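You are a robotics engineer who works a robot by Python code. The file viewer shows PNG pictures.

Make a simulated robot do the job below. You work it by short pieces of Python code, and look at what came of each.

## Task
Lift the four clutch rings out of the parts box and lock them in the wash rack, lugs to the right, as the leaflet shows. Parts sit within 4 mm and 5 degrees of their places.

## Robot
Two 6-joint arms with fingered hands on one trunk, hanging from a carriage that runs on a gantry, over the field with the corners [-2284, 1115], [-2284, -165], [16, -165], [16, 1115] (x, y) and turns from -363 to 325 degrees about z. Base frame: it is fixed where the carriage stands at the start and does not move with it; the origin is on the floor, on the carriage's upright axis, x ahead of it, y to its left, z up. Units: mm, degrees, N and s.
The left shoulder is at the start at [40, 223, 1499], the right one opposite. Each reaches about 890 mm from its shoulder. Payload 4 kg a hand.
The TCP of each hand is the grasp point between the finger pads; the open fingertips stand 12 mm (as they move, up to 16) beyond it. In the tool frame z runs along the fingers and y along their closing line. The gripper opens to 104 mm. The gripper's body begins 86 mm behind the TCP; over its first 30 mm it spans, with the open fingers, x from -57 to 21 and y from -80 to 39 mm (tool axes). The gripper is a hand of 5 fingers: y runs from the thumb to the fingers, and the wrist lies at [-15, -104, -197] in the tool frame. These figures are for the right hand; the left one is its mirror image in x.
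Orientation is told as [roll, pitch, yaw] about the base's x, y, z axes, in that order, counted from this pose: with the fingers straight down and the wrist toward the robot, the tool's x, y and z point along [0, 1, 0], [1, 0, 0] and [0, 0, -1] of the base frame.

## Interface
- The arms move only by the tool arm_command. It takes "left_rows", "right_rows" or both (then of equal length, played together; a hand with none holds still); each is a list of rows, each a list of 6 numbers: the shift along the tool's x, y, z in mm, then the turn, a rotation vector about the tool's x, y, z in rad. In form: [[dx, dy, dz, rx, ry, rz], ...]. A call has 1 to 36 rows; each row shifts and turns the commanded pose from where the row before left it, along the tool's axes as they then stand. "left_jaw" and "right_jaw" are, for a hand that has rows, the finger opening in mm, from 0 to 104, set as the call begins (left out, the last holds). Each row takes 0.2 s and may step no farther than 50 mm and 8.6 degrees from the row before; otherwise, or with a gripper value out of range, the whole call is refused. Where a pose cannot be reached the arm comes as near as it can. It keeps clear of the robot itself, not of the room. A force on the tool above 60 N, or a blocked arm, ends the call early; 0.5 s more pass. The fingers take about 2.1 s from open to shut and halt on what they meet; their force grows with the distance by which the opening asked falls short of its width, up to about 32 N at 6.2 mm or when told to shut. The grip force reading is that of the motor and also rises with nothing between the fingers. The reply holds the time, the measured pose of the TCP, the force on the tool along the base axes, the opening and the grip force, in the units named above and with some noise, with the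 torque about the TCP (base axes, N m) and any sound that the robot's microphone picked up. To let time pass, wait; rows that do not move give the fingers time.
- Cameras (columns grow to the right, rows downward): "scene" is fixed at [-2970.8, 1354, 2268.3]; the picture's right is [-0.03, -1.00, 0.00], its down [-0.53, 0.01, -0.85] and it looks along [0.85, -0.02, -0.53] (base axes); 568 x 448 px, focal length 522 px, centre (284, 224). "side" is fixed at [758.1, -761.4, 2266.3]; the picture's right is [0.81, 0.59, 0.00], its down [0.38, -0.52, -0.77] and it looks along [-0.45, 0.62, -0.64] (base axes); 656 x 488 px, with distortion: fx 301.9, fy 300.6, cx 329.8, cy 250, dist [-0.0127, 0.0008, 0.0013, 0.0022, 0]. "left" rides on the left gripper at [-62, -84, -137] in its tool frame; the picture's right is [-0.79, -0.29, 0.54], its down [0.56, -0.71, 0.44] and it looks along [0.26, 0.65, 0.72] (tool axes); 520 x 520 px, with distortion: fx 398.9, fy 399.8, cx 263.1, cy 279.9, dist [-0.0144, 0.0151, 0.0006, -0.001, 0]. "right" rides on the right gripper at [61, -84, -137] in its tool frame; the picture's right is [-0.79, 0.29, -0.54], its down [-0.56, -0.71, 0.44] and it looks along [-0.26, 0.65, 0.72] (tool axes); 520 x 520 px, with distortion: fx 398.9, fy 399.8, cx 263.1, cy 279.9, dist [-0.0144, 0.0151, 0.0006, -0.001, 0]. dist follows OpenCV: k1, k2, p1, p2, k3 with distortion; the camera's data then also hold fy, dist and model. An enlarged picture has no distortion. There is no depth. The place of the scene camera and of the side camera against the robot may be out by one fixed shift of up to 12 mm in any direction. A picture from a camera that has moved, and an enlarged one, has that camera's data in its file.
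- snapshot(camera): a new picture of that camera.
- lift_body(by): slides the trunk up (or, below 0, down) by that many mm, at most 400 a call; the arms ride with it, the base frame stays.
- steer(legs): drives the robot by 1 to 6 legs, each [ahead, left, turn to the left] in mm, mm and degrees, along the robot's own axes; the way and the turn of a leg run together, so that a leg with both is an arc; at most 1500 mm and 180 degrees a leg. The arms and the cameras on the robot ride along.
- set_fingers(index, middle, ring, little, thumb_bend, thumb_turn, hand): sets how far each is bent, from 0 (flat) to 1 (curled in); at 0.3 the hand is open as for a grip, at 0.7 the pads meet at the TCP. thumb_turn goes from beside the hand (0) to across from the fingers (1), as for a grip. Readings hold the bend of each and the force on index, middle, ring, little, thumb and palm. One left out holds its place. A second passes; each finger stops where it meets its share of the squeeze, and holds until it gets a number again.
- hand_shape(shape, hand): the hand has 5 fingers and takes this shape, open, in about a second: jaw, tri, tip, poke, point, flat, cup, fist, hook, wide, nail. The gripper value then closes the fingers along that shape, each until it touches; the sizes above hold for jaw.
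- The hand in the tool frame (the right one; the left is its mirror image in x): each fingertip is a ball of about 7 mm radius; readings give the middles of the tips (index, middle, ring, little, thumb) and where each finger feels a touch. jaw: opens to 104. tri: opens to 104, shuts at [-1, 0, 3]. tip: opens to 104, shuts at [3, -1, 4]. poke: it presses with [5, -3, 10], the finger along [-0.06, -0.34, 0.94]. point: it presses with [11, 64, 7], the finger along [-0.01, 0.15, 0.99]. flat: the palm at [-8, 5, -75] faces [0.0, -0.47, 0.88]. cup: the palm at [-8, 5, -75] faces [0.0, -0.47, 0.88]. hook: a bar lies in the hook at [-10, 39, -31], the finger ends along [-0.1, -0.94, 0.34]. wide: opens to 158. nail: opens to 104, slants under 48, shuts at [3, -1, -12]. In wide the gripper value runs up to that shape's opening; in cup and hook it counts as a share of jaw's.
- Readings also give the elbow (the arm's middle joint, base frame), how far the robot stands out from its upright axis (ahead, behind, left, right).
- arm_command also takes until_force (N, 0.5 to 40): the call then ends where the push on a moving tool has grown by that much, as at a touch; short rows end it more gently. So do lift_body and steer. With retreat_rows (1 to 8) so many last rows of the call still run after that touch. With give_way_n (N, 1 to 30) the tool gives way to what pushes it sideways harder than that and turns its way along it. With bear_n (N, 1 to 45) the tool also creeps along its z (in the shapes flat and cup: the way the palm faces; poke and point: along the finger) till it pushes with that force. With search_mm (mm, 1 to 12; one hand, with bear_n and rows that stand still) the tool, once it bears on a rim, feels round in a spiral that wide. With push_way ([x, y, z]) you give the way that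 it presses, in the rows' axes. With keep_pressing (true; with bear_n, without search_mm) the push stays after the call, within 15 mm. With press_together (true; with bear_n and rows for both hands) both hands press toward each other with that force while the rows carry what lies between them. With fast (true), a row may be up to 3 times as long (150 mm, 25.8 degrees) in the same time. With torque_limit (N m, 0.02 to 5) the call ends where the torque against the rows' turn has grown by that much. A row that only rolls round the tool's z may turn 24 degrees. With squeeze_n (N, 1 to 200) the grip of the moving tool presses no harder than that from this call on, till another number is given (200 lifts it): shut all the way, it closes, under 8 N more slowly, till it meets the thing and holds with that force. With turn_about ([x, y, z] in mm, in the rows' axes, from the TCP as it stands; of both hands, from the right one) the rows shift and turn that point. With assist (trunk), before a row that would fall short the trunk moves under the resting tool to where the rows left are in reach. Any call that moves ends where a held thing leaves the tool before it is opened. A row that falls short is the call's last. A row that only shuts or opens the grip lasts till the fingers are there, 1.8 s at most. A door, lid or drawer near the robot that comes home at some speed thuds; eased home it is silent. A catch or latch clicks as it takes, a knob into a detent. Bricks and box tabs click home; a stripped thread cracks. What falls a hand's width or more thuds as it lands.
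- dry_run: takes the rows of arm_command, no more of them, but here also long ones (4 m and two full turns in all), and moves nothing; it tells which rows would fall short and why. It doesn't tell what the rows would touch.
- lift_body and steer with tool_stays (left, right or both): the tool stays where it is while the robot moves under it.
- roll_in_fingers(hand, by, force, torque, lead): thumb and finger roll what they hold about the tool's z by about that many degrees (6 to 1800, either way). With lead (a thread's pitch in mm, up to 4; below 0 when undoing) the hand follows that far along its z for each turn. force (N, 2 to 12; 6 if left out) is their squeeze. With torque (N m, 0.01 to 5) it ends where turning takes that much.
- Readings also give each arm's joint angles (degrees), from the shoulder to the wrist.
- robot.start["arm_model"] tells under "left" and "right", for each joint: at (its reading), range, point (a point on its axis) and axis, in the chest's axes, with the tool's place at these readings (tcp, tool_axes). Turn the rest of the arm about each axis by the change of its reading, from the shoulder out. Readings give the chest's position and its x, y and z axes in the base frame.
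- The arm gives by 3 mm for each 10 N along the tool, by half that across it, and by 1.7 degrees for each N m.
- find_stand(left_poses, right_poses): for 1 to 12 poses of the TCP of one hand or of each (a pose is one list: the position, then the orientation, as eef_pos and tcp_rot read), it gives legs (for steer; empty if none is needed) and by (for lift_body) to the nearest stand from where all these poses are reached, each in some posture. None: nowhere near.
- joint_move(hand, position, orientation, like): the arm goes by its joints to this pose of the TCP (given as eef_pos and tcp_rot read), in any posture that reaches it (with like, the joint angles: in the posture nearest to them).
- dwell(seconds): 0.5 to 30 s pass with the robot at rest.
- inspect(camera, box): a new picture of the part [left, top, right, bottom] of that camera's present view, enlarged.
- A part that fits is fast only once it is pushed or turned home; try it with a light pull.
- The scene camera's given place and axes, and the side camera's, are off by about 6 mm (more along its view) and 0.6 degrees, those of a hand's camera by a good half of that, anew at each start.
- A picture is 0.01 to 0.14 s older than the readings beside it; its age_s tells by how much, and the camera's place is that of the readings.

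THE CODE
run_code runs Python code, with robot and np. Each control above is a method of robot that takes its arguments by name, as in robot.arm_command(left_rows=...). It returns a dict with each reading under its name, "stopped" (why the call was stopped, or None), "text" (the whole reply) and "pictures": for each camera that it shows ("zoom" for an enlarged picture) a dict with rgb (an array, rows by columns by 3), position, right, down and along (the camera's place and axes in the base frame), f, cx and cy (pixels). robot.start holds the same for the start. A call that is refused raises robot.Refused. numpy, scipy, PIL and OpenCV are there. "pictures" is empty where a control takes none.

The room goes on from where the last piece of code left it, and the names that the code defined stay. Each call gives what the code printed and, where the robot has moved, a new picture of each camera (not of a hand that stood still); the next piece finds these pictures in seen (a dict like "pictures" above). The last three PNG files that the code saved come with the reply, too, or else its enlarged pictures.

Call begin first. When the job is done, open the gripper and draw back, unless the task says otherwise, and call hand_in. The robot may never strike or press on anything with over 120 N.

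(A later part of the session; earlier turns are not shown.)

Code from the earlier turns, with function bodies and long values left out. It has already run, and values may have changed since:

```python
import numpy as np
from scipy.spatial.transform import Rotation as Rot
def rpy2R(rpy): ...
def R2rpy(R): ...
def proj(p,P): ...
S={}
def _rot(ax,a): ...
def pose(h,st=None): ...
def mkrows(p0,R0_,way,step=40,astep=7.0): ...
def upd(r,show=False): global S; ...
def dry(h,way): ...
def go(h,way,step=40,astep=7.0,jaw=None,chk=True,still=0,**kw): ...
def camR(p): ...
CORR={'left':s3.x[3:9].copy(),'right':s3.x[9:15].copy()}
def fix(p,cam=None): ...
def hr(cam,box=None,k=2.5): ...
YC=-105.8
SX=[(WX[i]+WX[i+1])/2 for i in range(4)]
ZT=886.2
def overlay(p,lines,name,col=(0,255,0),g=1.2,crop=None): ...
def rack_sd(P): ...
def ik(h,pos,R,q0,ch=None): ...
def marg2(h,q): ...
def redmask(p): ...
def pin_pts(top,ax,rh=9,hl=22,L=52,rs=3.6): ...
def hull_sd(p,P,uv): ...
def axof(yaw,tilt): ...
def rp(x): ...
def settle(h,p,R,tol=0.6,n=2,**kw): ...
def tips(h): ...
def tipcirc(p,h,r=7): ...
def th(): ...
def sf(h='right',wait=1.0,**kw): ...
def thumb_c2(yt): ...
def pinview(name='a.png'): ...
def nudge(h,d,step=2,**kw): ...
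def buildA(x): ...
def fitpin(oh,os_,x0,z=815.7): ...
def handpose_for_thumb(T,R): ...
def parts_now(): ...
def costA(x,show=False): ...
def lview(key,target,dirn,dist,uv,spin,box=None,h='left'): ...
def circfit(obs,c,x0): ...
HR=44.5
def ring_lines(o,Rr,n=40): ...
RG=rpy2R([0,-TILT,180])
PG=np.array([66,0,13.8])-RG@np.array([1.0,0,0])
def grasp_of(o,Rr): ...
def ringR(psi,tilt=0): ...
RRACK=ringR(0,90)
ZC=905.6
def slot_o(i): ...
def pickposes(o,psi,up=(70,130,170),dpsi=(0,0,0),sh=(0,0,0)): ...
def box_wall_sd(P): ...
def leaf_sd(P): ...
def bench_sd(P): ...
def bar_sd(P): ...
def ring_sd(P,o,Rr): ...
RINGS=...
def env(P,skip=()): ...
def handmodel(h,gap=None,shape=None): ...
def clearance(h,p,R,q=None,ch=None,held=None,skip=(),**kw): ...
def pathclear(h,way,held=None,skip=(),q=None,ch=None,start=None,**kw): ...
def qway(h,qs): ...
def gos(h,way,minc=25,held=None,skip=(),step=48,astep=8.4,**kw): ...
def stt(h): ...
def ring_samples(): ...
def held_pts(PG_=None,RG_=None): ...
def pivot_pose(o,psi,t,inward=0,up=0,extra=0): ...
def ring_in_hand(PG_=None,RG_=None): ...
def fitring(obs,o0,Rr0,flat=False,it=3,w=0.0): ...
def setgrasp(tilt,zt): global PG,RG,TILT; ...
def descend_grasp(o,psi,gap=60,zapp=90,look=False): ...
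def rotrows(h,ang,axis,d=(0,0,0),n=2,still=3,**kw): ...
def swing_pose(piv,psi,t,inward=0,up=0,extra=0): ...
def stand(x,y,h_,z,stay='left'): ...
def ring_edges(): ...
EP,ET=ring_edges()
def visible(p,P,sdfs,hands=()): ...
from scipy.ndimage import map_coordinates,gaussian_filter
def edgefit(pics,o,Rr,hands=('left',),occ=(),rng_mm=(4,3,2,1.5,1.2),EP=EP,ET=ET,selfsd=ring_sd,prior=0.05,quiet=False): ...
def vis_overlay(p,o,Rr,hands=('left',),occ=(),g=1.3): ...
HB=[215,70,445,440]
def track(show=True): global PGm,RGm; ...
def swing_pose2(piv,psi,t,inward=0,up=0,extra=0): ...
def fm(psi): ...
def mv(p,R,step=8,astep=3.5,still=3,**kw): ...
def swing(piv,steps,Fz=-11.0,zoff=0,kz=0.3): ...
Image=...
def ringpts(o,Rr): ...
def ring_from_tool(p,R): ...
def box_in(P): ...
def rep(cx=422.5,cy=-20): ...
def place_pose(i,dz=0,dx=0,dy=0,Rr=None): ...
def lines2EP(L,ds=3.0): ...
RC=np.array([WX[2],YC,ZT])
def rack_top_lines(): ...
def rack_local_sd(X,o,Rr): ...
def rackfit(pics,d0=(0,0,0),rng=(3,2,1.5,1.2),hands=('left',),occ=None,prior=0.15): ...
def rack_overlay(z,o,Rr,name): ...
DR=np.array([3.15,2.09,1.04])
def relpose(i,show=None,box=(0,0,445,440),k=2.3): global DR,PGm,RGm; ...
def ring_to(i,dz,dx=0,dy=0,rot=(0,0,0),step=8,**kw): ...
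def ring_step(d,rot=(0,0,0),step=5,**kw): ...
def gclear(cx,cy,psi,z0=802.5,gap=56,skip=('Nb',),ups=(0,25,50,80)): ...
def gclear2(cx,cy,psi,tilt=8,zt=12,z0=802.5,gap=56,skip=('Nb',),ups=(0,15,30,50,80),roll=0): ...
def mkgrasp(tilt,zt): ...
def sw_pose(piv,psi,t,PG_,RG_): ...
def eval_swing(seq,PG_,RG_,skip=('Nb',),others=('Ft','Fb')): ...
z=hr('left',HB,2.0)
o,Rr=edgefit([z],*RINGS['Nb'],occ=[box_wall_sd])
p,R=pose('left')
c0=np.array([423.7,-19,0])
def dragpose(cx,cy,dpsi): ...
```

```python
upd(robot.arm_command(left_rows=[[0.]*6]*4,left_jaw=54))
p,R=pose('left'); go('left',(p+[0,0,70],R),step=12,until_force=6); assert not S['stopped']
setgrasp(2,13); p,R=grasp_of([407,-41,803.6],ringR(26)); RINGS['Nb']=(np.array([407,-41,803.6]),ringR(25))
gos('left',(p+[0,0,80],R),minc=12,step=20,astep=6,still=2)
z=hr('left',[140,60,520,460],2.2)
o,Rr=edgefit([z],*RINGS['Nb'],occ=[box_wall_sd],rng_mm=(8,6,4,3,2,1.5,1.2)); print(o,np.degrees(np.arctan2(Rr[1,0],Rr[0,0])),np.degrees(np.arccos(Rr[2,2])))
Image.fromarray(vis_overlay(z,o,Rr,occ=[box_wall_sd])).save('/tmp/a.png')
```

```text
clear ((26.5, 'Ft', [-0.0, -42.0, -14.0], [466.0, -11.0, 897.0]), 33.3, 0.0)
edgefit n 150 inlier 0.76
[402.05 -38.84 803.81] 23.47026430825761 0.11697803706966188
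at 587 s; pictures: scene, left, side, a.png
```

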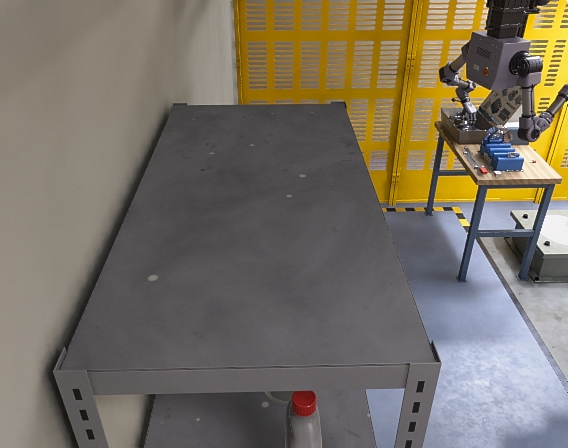

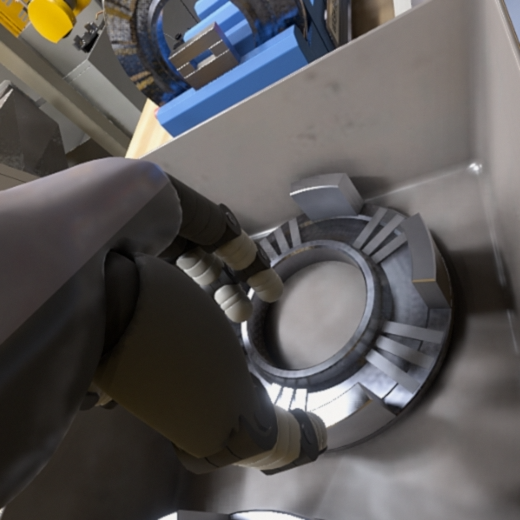

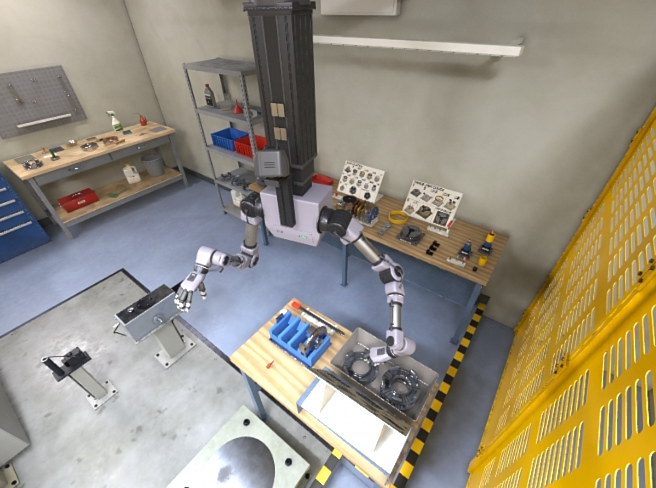

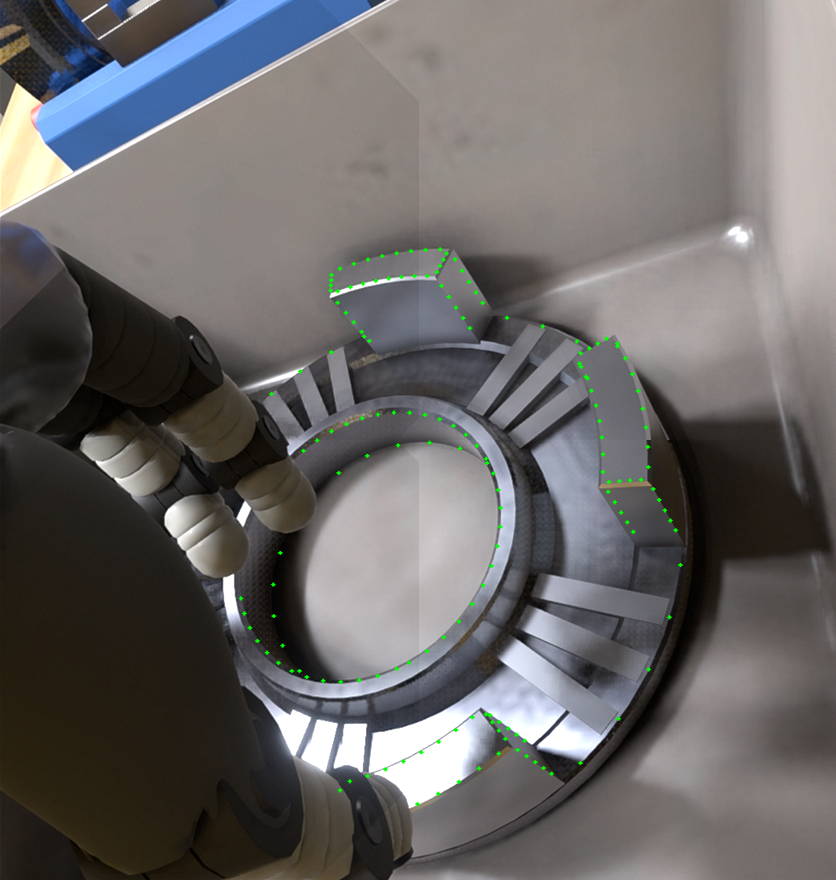

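```python
cN=np.array([402.3,-38.8,803.7]); psi2=23.5; RINGS['Nb']=(cN,ringR(psi2))
print([gclear2(*cN[:2],psi2,t_,zt=13,gap=56,z0=803.6) for t_ in (2,4)])
setgrasp(3,13.5)
pv0=cN-ringR(psi2)[:,0]*88.2; print(pv0)
seqN=[(pv0+[dx,dy,dz],psi,t) for dx,dy,dz,psi,t in [(0,0,0,23.5,0),(3,1,0,23.5,4),(7,3,0,23.5,10),(14,6,0,23.5,18),(23,10,0,23.5,26),(33,14,0,23.5,34),(43,18,0,23.5,43),(53,22,0,23.5,53),(61,26,0,23,63),(68,29,0,22,73),(73,31,0,21,81),(85,34,30,20,87),(110,40,150,20,90)]]
eval_swing(seqN,PG,RG)
q=np.array(S['left_joint angles'])
for s_ in seqN:
    q,e=ik('left',*sw_pose(*s_,PG,RG)[:2],q); print(s_[2],q.round(0),round(e,1),round(marg2('left',q)))
```

```text
[(13.2, 'box', [-61.0, -84.0, -137.0], 0), (9.6, 'box', [-61.0, -84.0, -137.0], 0)]
[321.42 -73.97 803.7 ]
[321. -74. 804.] 23.5 0 tcp [462. -12. 817.] ring-wall 7 ring-rings 34 hand (12.0, 'box', [-61.0, -84.0, -137.0])
[324. -73. 804.] 23.5 4 tcp [464. -11. 828.] ring-wall 10 ring-rings 31 hand (19.1, 'Ft', [-1.0, -40.0, -30.0])
[328. -71. 804.] 23.5 10 tcp [465. -10. 844.] ring-wall 10 ring-rings 31 hand (21.1, 'Ft', [-0.0, -39.0, -16.0])
[335. -68. 804.] 23.5 18 tcp [466. -10. 864.] ring-wall 11 ring-rings 28 hand (30.5, 'Ft', [-0.0, -28.0, 3.0])
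[344. -64. 804.] 23.5 26 tcp [466. -10. 883.] ring-wall 14 ring-rings 32 hand (38.8, 'Ft', [-0.0, -35.0, -8.0])
[354. -60. 804.] 23.5 34 tcp [464. -11. 901.] ring-wall 19 ring-rings 32 hand (47.5, 'Ft', [-1.0, -28.0, 3.0])
[364. -56. 804.] 23.5 43 tcp [459. -14. 919.] ring-wall 22 ring-rings 42 hand (65.9, 'Ft', [-1.0, -28.0, 3.0])
[374. -52. 804.] 23.5 53 tcp [449. -18. 935.] ring-wall 26 ring-rings 59 hand (72.6, 'box', [46.0, 27.0, -81.0])
[382. -48. 804.] 23 63 tcp [435. -24. 947.] ring-wall 25 ring-rings 77 hand (62.5, 'box', [-12.0, 30.0, -80.0])
[389. -45. 804.] 22 73 tcp [419. -32. 955.] ring-wall 21 ring-rings 94 hand (44.8, 'box', [-12.0, 30.0, -80.0])
[394. -43. 804.] 21 81 tcp [404. -38. 958.] ring-wall 17 ring-rings 107 hand (29.0, 'box', [-12.0, 30.0, -80.0])
[406. -40. 834.] 20 87 tcp [401. -41. 988.] ring-wall 24 ring-rings 108 hand (47.5, 'box', [-12.0, 30.0, -80.0])
[431. -34. 954.] 20 90 tcp [ 418.  -38. 1108.] ring-wall 79 ring-rings 110 hand (149.3, 'leaflet', [40.0, 20.0, -92.0])
0 [  11.   35.    0.   34.   79.  -79. -131.] 0.0 14
4 [   1.   37.    0.   52.   79.  -76. -120.] 0.0 32
10 [  -6.   38.    0.   67.   74.  -73. -108.] 0.0 42
18 [-13.  39.   0.  80.  64. -71. -96.] 0.0 44
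26 [-16.  38.   0.  89.  53. -72. -86.] 0.0 43
34 [-17.  35.   0.  95.  41. -76. -80.] 0.2 39
43 [-17.  30.   0. 100.  26. -82. -76.] 0.2 33
53 [-15.  21.   0. 101.   8. -88. -77.] 0.1 27
63 [-13.  12.   0.  99. -11. -90. -79.] 0.1 24
73 [-11.   4.   0.  94. -29. -88. -80.] 0.2 16
81 [-11.  -1.   0.  88. -42. -85. -78.] 0.1 11
87 [-11.  -3.   0.  90. -50. -86. -79.] 0.0 9
90 [-10.  -2.   0. 109. -52. -99. -94.] 0.0 10
at 587 s; pictures: none, as the robot has not moved
```

```python
p,R=descend_grasp(cN,psi2,gap=56,zapp=80)
upd(robot.arm_command(left_rows=[[0.]*6]*7,left_jaw=0)); print(S['left_finger forces'],S['left_finger_gap'],S['left_mean force'],S['left_moment'],tips('left')[[0,1,4]].round(1))
PGm,RGm=PG.copy(),RG.copy(); im=track(); RGm0=RGm.copy(); Image.fromarray(im).save('/tmp/a.png')
```

```text
err [0.27 1.37 0.8 ]
[16.7, 15.3, 0.0, 0.1, 32.6, 0.0] 34.6 [0.35, 0.3, 1.07] [0.03, -0.09, 0.1] [[434.4 -13.1 814.9]
 [443.2 -30.  815.6]
 [488.8   1.4 813.3]]
edgefit n 104 inlier 0.94
in hand [66.29  2.58 15.49] rot [ 0.7 -0.1  0.2] tip z (idx,mid,thumb) [13.  13.5 11.1] tilt 0.4 edge [322.58 -73.86 801.72]
at 595 s; pictures: scene, left, side, a.png
```

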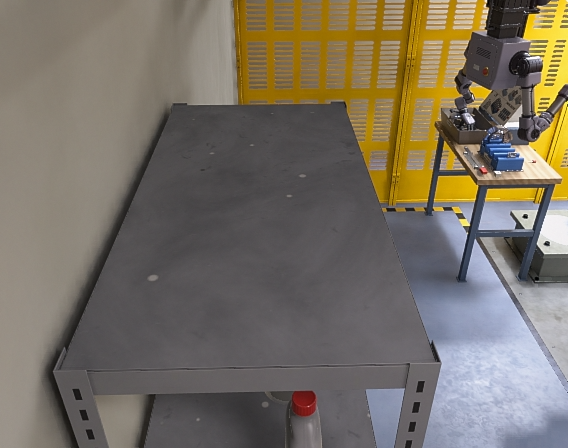

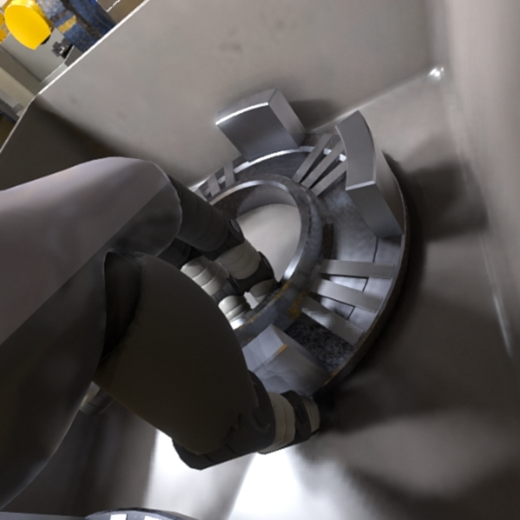

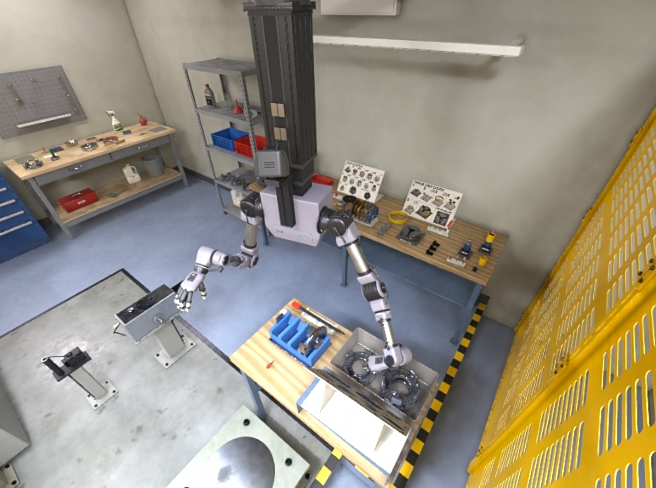

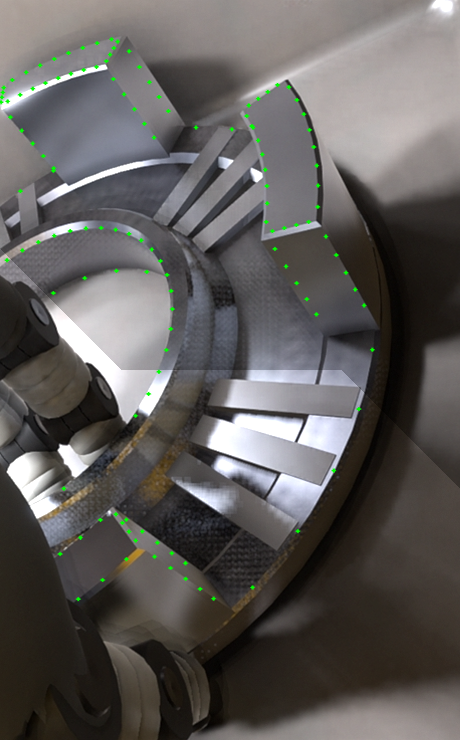

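```python
def mount(h):
    out=[]
    for k in range(3):
        r=robot.snapshot(camera=h); p=fix(dict(r['pictures'][h]),h); t=np.array(r[h+'_eef_pos']); R=rpy2R(r[h+'_tcp_rot'])
        out.append((R.T@(p['position']-t),R.T@camR(p)))
    print([o[0].round(2) for o in out])
    return np.mean([o[0] for o in out],0),Rot.from_matrix([o[1] for o in out]).mean().as_matrix()
try:
    MT={h:mount(h) for h in ('left','right')}; print(MT, CORR)
except Exception as e:
    print(repr(e)); r=robot.snapshot(camera='left'); print(r.keys())
```

```text
KeyError('left_eef_pos')
dict_keys(['stopped', 'text', 'taken', 'pictures'])
at 595 s; pictures: none, as the robot has not moved
```

```python
print(S['pictures'].keys())
MT={}
for h in ('left','right'):
    for r in (robot.start,S):
        if h not in r['pictures']: continue
        p=fix(dict(r['pictures'][h]),h); t=np.array(r[h+'_eef_pos']); R=rpy2R(r[h+'_tcp_rot'])
        print(h,(R.T@(p['position']-t)).round(2),(R.T@camR(p)).round(4).tolist())
        p0=r['pictures'][h]; print('   raw',(R.T@(p0['position']-t)).round(2))
        if h not in MT: MT[h]=(R.T@(p['position']-t),R.T@camR(p))
print(CORR)
```

```text
dict_keys([])
left [ -59.89  -84.92 -136.55] [[-0.7856, 0.5624, 0.2581], [-0.2932, -0.7056, 0.6451], [0.5449, 0.431, 0.7192]]
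   raw [ -63.06  -84.29 -136.47]
right [  64.04  -84.09 -136.87] [[-0.7906, -0.5598, -0.2485], [0.2949, -0.7036, 0.6465], [-0.5367, 0.4377, 0.7213]]
   raw [  61.48  -85.06 -137.93]
{'left': array([-2.36,  2.19,  0.36, -3.69,  2.29,  4.25]), 'right': array([-2.31, -1.65,  0.73,  3.41, -8.45,  0.48])}
at 595 s; pictures: none, as the robot has not moved
```

```python
P=[];T=[];A=[]
for k in range(6):
    p=robot.snapshot(camera='left')['pictures']['left']; P.append(p['position']); A.append(p['along'])
print(np.std(P,0),np.std(A,0)*57.3)
for k in range(4):
    r=robot.dwell(seconds=0.5); T.append(np.r_[r['left_eef_pos'],r['left_tcp_rot']])
print(np.std(T,0)); upd(r)
def tool_of(z,h='left'):
    R=camR(z)@MT[h][1].T; U,_,V=np.linalg.svd(R); R=U@V; return z['position']-R@MT[h][0],R
z=hr('left',HB,2.0); t,R=tool_of(z); print(t,R2rpy(R),np.mean(T,0))
```

```text
[0. 0. 0.] [0. 0. 0.]
[0. 0. 0. 0. 0. 0.]
[463.71 -10.96 816.49] [  -0.42   -2.57 -156.19] [ 463.1   -9.7  817.6   -0.3   -2.7 -156.2]
at 597 s; pictures: scene, side, 961_zoom.png, 962_zoom.png
```

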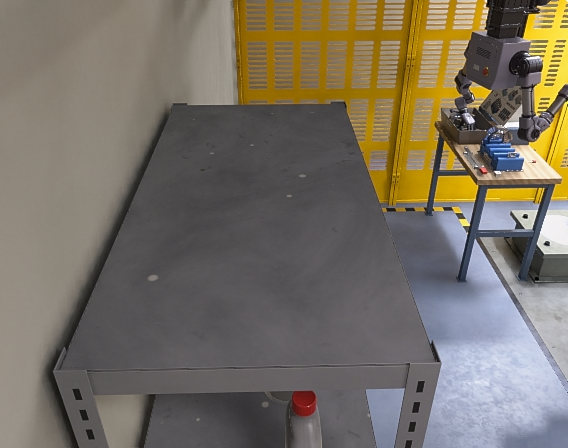

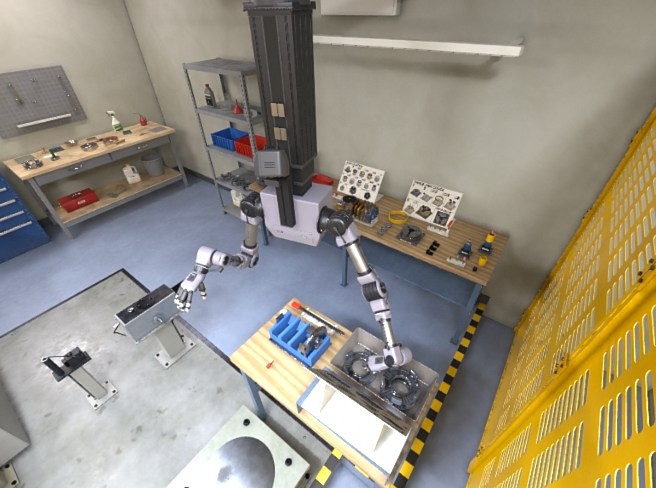

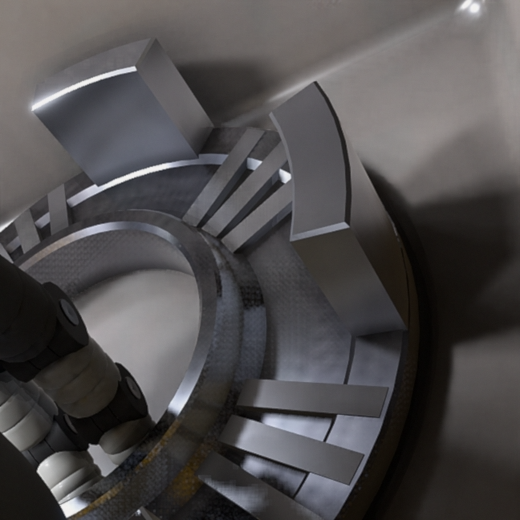

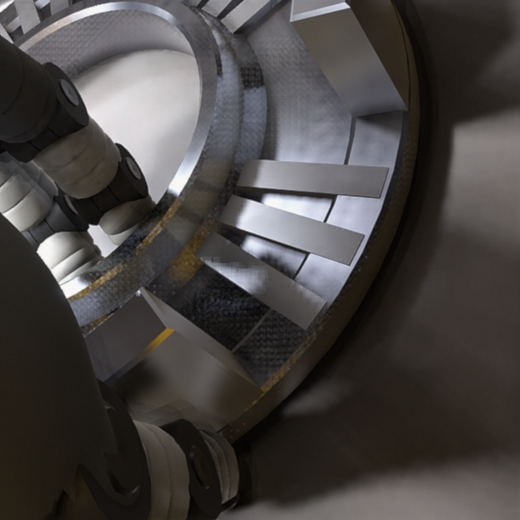

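```python
PAIRS=[]
def cpose(h='left'):
    z=fix(dict(robot.snapshot(camera=h)['pictures'][h]),h); t,R=tool_of(z,h); t2,R2=pose(h); PAIRS.append((h,R.T@(t2-t),np.degrees(Rot.from_matrix(R.T@R2).as_rotvec()))); return t,R
def track2(occ=None,quiet=True):
    global PGm,RGm
    z=hr('left',HB,2.0); t,Rt=tool_of(z); Rr=Rt@RGm.T; o=t-Rr@PGm; occ=[box_wall_sd] if occ is None else occ
    o,Rr=edgefit([z],o,Rr,occ=occ,quiet=quiet); PGm=Rr.T@(t-o); RGm=Rr.T@Rt; T=(np.array(S['left_fingertips'])@Rt.T+t-o)@Rr
    dn=-np.array([0,0,1.])+Rr[:,2]*Rr[2,2]; dn=dn/np.linalg.norm(dn) if Rr[2,2]<0.998 else -Rr[:,0]; P=ringpts(o,Rr)
    print('   hand',PGm.round(1),'rot',np.degrees(Rot.from_matrix(RGm@RGm0.T).as_rotvec()).round(1),'tipz',T[[0,1,4],2].round(1),'tilt',np.degrees(np.arccos(Rr[2,2])).round(1),'edge',(o+dn*88.2).round(1),'wall',box_in(P)[0].min().round(1))
    return vis_overlay(z,o,Rr,occ=occ)
def mv2(p,R,step=8,astep=3.5,still=3,**kw):
    upd(robot.arm_command(left_rows=mkrows(*cpose(),[(p,R)],step,astep)+[[0.]*6]*still,**kw))
    if S['stopped']: raise Exception('stopped')
def fm2(psi):
    fm(psi); tg=np.array([np.sin(np.radians(psi)),-np.cos(np.radians(psi)),0]); return float(np.array(S['left_moment'])@tg)
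ZO=0.
def swing2(seq,Mt=0.12,tol=0.15):
    global ZO
    ims=[]
    for pv,psi,t_ in seq:
        Rr=ringR(psi,t_); mv2(np.array(pv)+[0,0,ZO]+Rr@(PGm+[88.2,0,0]),Rr@RGm0); print('t',t_,end=''); M=fm2(psi)
        if 8<=t_<=70 and abs(M-Mt)>tol:
            dz=float(np.clip(-(M-Mt)/(0.154*np.cos(np.radians(t_))+0.04)*0.4,-2.5,2.5)); ZO+=dz*0.5; p,R=cpose(); mv2(p+[0,0,dz],R); print('  dz',round(dz,1),end=''); M=fm2(psi)
        ims.append(track2())
    return ims
im=track2(); RGm0=RGm.copy(); t,Rt=cpose(); Rr=Rt@RGm.T; e0=t-Rr@(PGm+[88.2,0,0]); print(e0)
seqN=[(e0+[dx,dy,dz],psi,t) for dx,dy,dz,psi,t in [(0,0,0,23.5,0),(3,1,0,23.5,4),(7,3,0,23.5,10),(14,6,0,23.5,18),(23,10,0,23.5,26),(33,14,0,23.5,34),(43,18,0,23.5,43),(53,22,0,23.5,53),(61,26,0,23,63),(68,29,0,22,73),(73,31,0,21,81),(85,34,30,20,87),(110,40,150,20,90)]]
ims=swing2(seqN[1:4]); Image.fromarray(np.hstack(ims)).save('/tmp/a.png')
```

```text
hand [66.4  1.2 14.3] rot [ 0.1 -0.1  0. ] tipz [11.8 12.3 10. ] tilt 0.4 edge [322.6 -73.8 801.7] wall 7.7
[322.56 -73.85 801.73]
t 4   Fz -11.6 Fe -1.4 Ft 1.4 M 0.03 ff [17.1 15.  29. ]
   hand [65.8  1.4 15.6] rot [ 0.3 -2.  -0.1] tipz [12.1 11.7 12.3] tilt 1.9 edge [322.5 -74.7 802. ] wall 7.7
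t 10   Fz -13.4 Fe -1.0 Ft 0.2 M 0.33 ff [16.3 15.7 27.1]
  dz -0.4   Fz -13.9 Fe -1.3 Ft -0.6 M 0.31 ff [16.4 15.6 27.1]
   hand [67.3  1.7 17. ] rot [-1.3  0.4  1.5] tipz [14.4 14.8 12.5] tilt 10.6 edge [333.7 -77.  802.6] wall 10.3
t 18   Fz -13.2 Fe -1.3 Ft -0.3 M 0.22 ff [17.  15.9 26.5]
   hand [66.9  1.4 16.8] rot [-2.  -0.1  0.6] tipz [13.9 14.5 12.7] tilt 17.4 edge [340.5 -75.4 804.4] wall 12.3
at 602 s; pictures: scene, left, side, a.png
```

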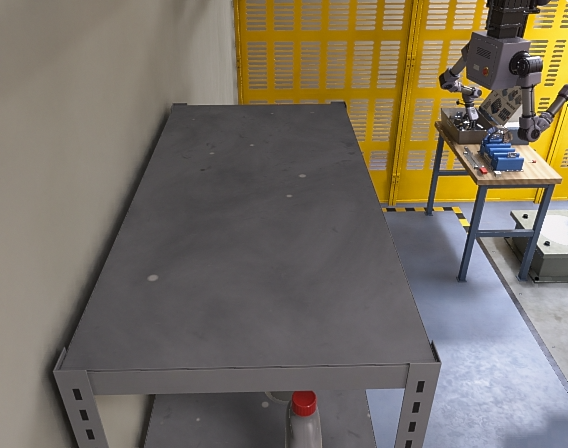

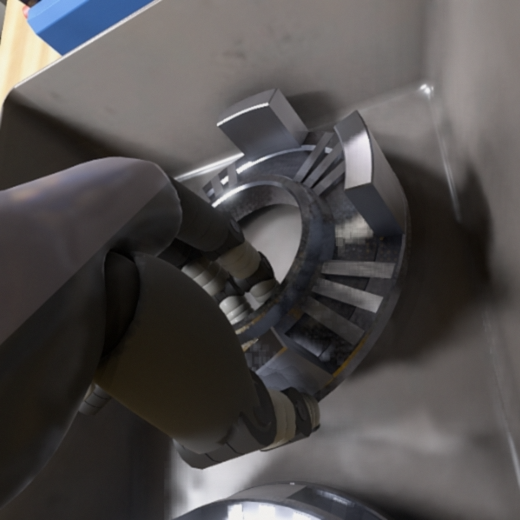

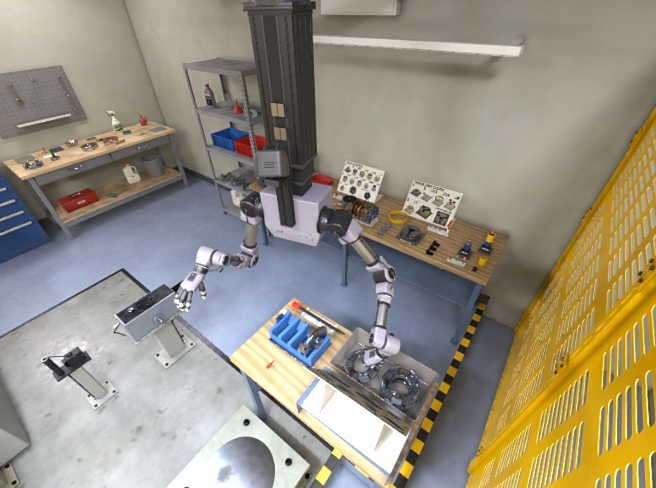

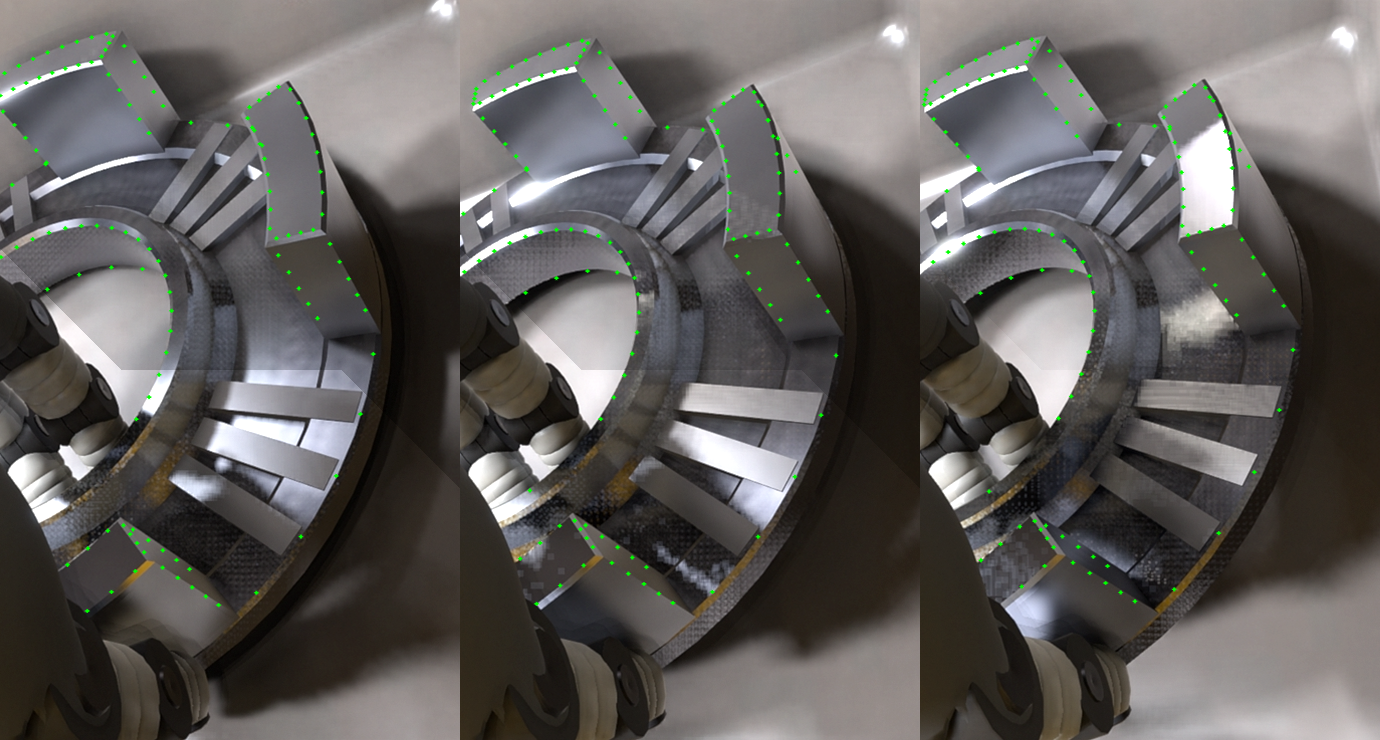

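```python
ZO-=1.5
ims=swing2(seqN[4:7],Mt=0.02,tol=0.14); Image.fromarray(ims[-1]).save('/tmp/a.png'); print(ZO)
```

```text
t 26   Fz -11.8 Fe -1.7 Ft -0.0 M -0.03 ff [17.4 17.5 27.3]
   hand [66.9  1.8 17. ] rot [-2.6 -1.4  1.2] tipz [13.3 14.1 13.2] tilt 24.5 edge [346.9 -72.8 804.5] wall 14.1
t 34   Fz -11.5 Fe -1.9 Ft 0.3 M -0.11 ff [18.4 17.9 27.6]
   hand [66.9  1.6 17. ] rot [-2.3 -2.1  0.9] tipz [13.1 13.8 13.5] tilt 31.7 edge [351.4 -64.8 803.9] wall 15.0
t 43   Fz -11.4 Fe -2.3 Ft 0.1 M -0.25 ff [19.  18.4 27.5]
  dz 0.7   Fz -12.2 Fe -2.9 Ft 0.3 M -0.16 ff [19.5 18.7 26.9]
   hand [67.3  2.  17.2] rot [-2.7 -2.6  1.6] tipz [13.  13.8 14.1] tilt 40.7 edge [362.6 -59.4 803.8] wall 19.7
-1.3702796264190802
at 607 s; pictures: scene, left, side, a.png
```

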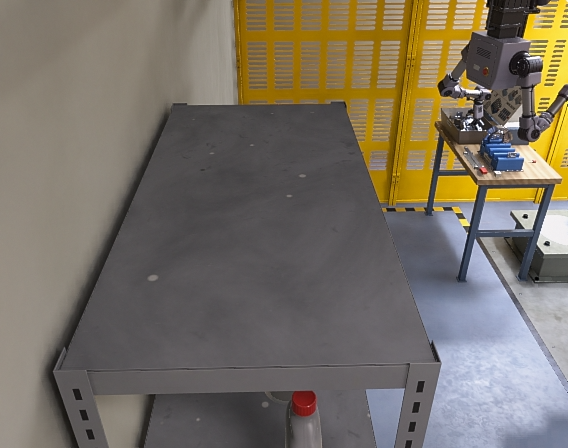

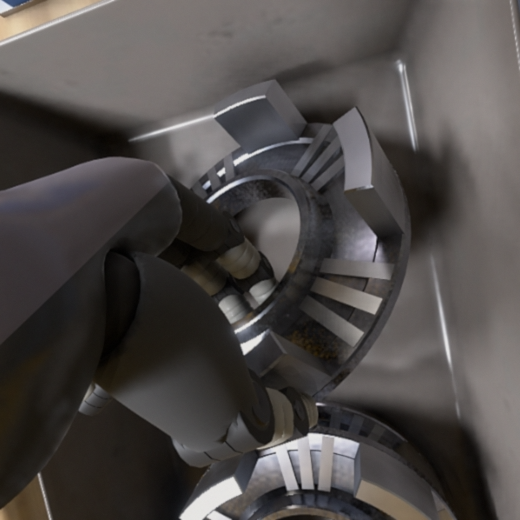

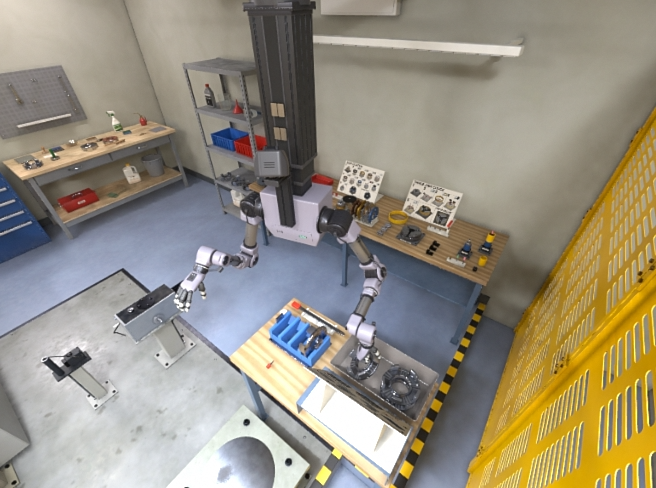

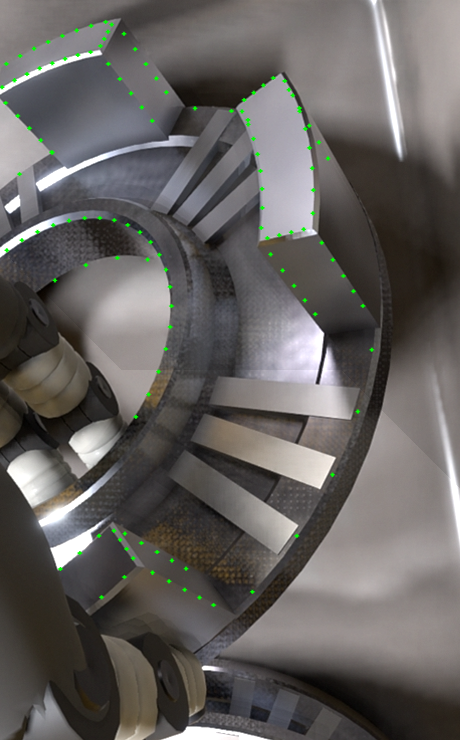

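```python
ZO=1.0
ims=swing2(seqN[7:10],Mt=0.1,tol=0.15); Image.fromarray(ims[-1]).save('/tmp/a.png'); print(ZO,S['left_joint angles'])
```

```text
t 53   Fz -12.8 Fe -1.3 Ft -0.4 M 0.02 ff [19.8 19.3 26.2]
   hand [67.6  1.9 17.4] rot [-3.4 -2.   1.6] tipz [13.4 14.4 14.1] tilt 51.2 edge [372.9 -54.3 804.5] wall 23.1
t 63   Fz -12.3 Fe -0.5 Ft 0.1 M 0.04 ff [18.6 19.2 26.9]
   hand [69.5  2.8 18.9] rot [-4.5 -2.1  3.2] tipz [14.8 16.1 15.6] tilt 62.0 edge [382.3 -50.1 802. ] wall 24.5
t 73   Fz -12.9 Fe -0.6 Ft 0.7 M 0.01 ff [21.  19.6 26.2]
   hand [68.8  1.9 18.4] rot [-4.2 -2.1  0.8] tipz [14.4 15.5 15.4] tilt 70.7 edge [382.9 -46.3 804.6] wall 20.3
1.0 [-11.6, 3.6, 0.0, 94.9, -29.0, -88.8, -79.8]
at 611 s; pictures: scene, left, side, a.png
```

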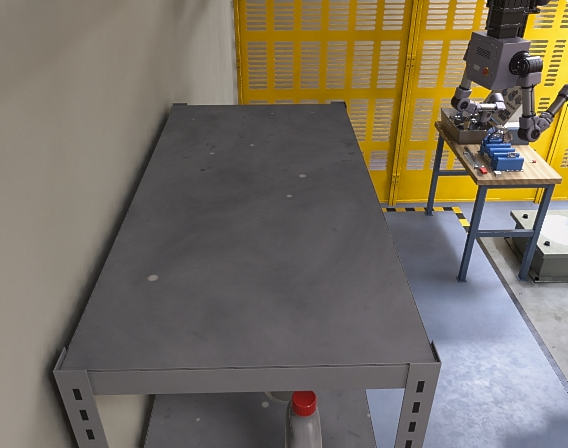

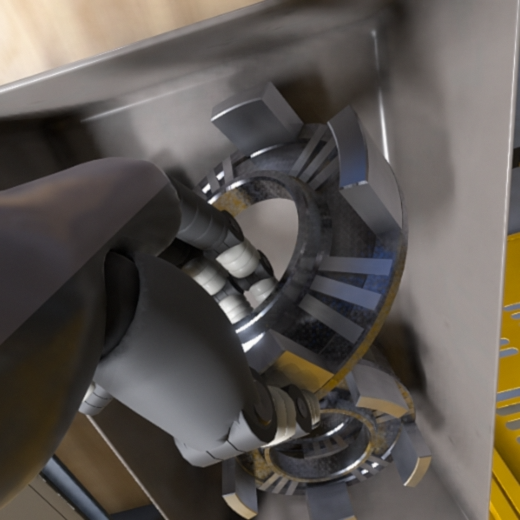

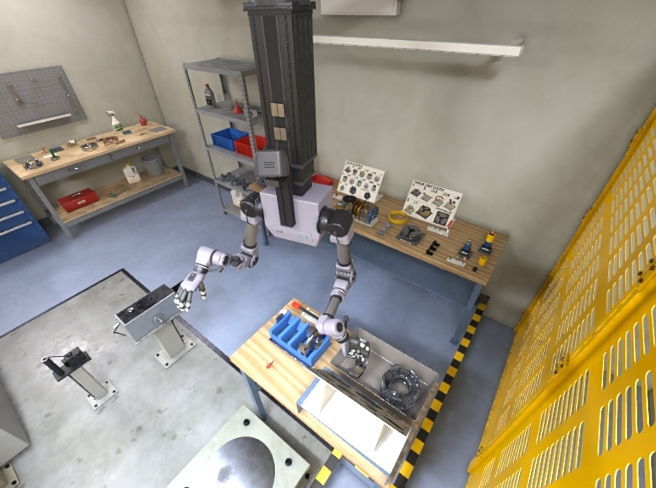

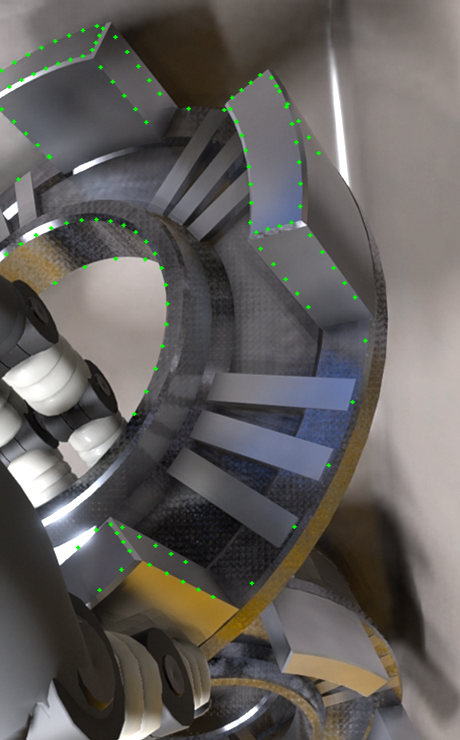

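```python
ZO=2.0
ims=swing2([(e0+[74,31,0],21,83)])
way=[]
for pv,psi,t_ in [(e0+[84,34,12],21,87),(e0+[92,36,45],21,90),(e0+[115,42,160],21,90)]:
    Rr=ringR(psi,t_); way.append((pv+Rr@(PGm+[88.2,0,0]),Rr@RGm0))
RINGS.pop('Nb'); pc=pathclear('left',way); print(pc,dry('left',way)); assert pc[0][0]>10 and pc[1]>3
upd(robot.arm_command(left_rows=mkrows(*cpose(),way,10,2)+[[0.]*6]*3)); print(S['stopped']); fm2(21)
im=track2(); Image.fromarray(im).save('/tmp/a.png'); print(S['left_joint angles'])
```

```text
t 83   Fz -11.0 Fe -2.4 Ft 0.6 M -0.35 ff [20.2 20.5 27.5]
   hand [68.1  2.4 18.2] rot [-4.4 -4.1  1.9] tipz [12.9 14.4 16.7] tilt 78.4 edge [383.8 -45.6 804.6] wall 16.5
((29.2, 'box', [-12.0, 30.0, -80.0], [396.0, -41.0, 971.0]), 7.6, 0.0) None
None
   Fz -19.2 Fe 0.2 Ft 0.1 M -0.1 ff [23.8 22.6 24.7]
   hand [67.1  2.9 14.3] rot [-7.1 -0.8  3.9] tipz [10.5 11.4 11.4] tilt 89.8 edge [429.5 -29.4 963. ] wall 87.7
[-9.0, -1.0, 0.0, 109.8, -52.7, -101.4, -94.5]
at 617 s; pictures: scene, left, side, a.png
```

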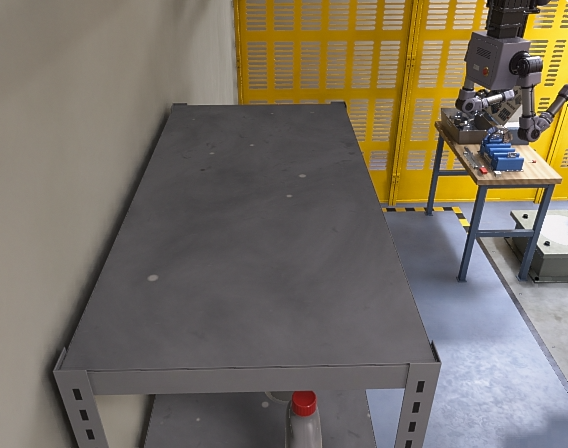

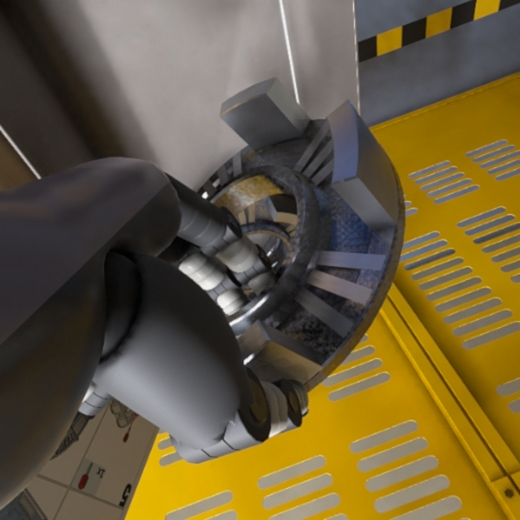

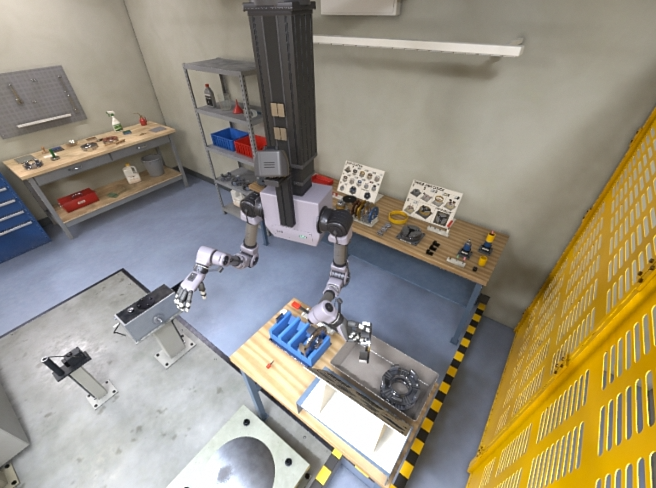

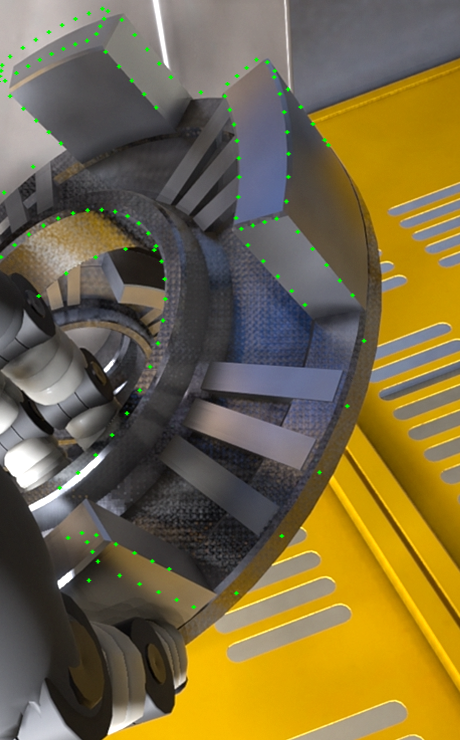

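```python
def edgescore(z,o,Rr,occ=()):
    g=gaussian_filter(np.log(z['rgb'].astype(float).mean(2)+25),1.0); P=EP@Rr.T+o; ok=visible(z,P,[lambda X:ring_sd(X,o,Rr)]+list(occ),('left',)); uv=proj(z,P[ok]); tt=proj(z,P[ok]+ET[ok]@Rr.T*0.5)-uv
    n=np.c_[-tt[:,1],tt[:,0]]; n/=np.linalg.norm(n,axis=1)[:,None]+1e-9
    f=lambda X: map_coordinates(g,[X[:,1],X[:,0]],order=1,mode='nearest')
    return np.minimum(np.abs(f(uv+n*1.2)-f(uv-n*1.2)),0.25).mean()
def track3(starts=((74,2.5,18),(74,2.5,15),(71,2.5,17)),occ=(),rots=((0,0,0),(0,2,0),(0,-2,0))):
    global PGm,RGm
    z=hr('left',HB,2.0); t,Rt=tool_of(z); res=[]
    for s_ in starts:
        for r_ in rots:
            Rr=Rt@(Rot.from_rotvec(np.radians(r_)).as_matrix()@RGm).T; o,Rr=edgefit([z],t-Rr@np.array(s_,float),Rr,occ=occ,quiet=True); res.append((edgescore(z,o,Rr,occ),o,Rr))
    res.sort(key=lambda a:-a[0]); print([round(r[0],3) for r in res]); _,o,Rr=res[0]; PGm=Rr.T@(t-o); RGm=Rr.T@Rt; T=(np.array(S['left_fingertips'])@Rt.T+t-o)@Rr
    print('   hand',PGm.round(1),'rot',np.degrees(Rot.from_matrix(RGm@RGm0.T).as_rotvec()).round(1),'tips',T[[0,1,4]].round(1).tolist(),'tilt',np.degrees(np.arccos(Rr[2,2])).round(1))
    return vis_overlay(z,o,Rr,occ=occ)
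Image.fromarray(track3()).save('/tmp/a.png')
```

```text
[np.float64(0.119), np.float64(0.119), np.float64(0.119), np.float64(0.119), np.float64(0.119), np.float64(0.119), np.float64(0.086), np.float64(0.085), np.float64(0.083)]
   hand [73.9  3.3 17.7] rot [-5.8 -0.1  3.4] tips [[40.0, 9.3, 14.6], [41.7, -9.3, 15.0], [93.9, 3.8, 14.6]] tilt 90.4
at 617 s; pictures: a.png
```

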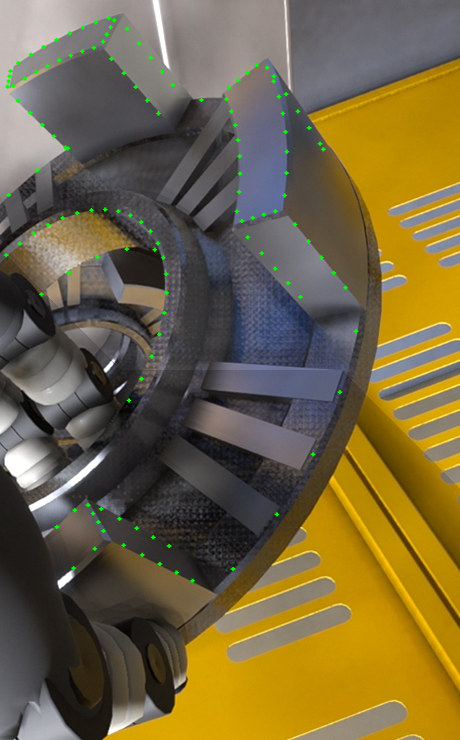

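```python
stand(-555,204,-101,1592,stay=None); print(S['stopped'],pose('left')[0])
upd(robot.dwell(seconds=0.5)); fm(0); im=track2(occ=[])
p,R=place_pose(1,125); p=p+DR
pc=pathclear('left',[(p,R)],held=held_pts(PGm,RGm)); print(pc,dry('left',[(p,R)])); assert pc[0][0]>12 and pc[1]>3
upd(robot.arm_command(left_rows=mkrows(*cpose(),[(p,R)],14,2)+[[0.]*6]*3)); fm(0)
def relpose(i,show=None,box=(0,0,445,440),k=1.9):
    global PGm,RGm,DR
    z=hr('left',list(box),k); t,Rt=tool_of(z); Rr=Rt@RGm.T; occ=[lambda X:rack_sd(X-DR)]
    o,Rr=edgefit([z],t-Rr@PGm,Rr,occ=occ,quiet=False); PGm=Rr.T@(t-o); RGm=Rr.T@Rt
    ok_,Rk=rackfit([z],DR,occ=[lambda X:ring_sd(X,o,Rr)],prior=0.25,rng=(4,3,2,1.5,1.2))
    c=np.array([SX[i],YC,ZT]); DR=Rk@(c-RC)+ok_-c
    mid=o+Rr[:,2]*HR/2
    dp=Rk.T@(mid-ok_)+RC-[SX[i],YC,ZC]; dr=np.degrees(Rot.from_matrix(Rk.T@Rr@RRACK.T).as_rotvec())
    print('DR',DR.round(1),'rackrot',np.degrees(Rot.from_matrix(Rk).as_rotvec()).round(1),'| ring mid off',dp.round(1),'rot',dr.round(1),'| PGm',PGm.round(1))
    if show:
        z2=dict(z); z2['rgb']=vis_overlay(z,o,Rr,occ=occ,g=1.0); overlay(z2,[(np.array(l,float)-RC)@Rk.T+ok_ for l in rack_top_lines()],show,col=(255,255,0))
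    return dp,dr
dp,dr=relpose(1,'/tmp/a.png')
```

```text
base [-555.3, 206.1, -101.3] [-552.9, 202.7, 1591.5]
None [-170.3 -157.3 1211.1]
   Fz -19.7 Fe -0.2 Ft 0.3 M -0.1 ff [23.4 22.3 24.3]
   hand [74.5  3.5 17.8] rot [-6.  -0.1  3.8] tipz [14.4 15.1 14.7] tilt 90.7 edge [-150.7 -156.9 1048.2] wall 134.1
((29.8, 'R0', [-59.0, 141.0, 19.0], [92.0, -101.0, 1106.0]), 13.9, 0.0) None
   Fz -19.7 Fe 0.6 Ft -0.1 M -0.11 ff [23.3 22.8 24.3]
edgefit n 109 inlier 0.82
edgefit n 363 inlier 0.99
DR [ 1.5  1.3 -0. ] rackrot [-0.   0.1 -0.1] | ring mid off [ -0.6   1.  124.6] rot [ 1.4 -0.5 -0. ] | PGm [74.6  4.3 17.1]
at 629 s; pictures: scene, right, left, side, a.png
```

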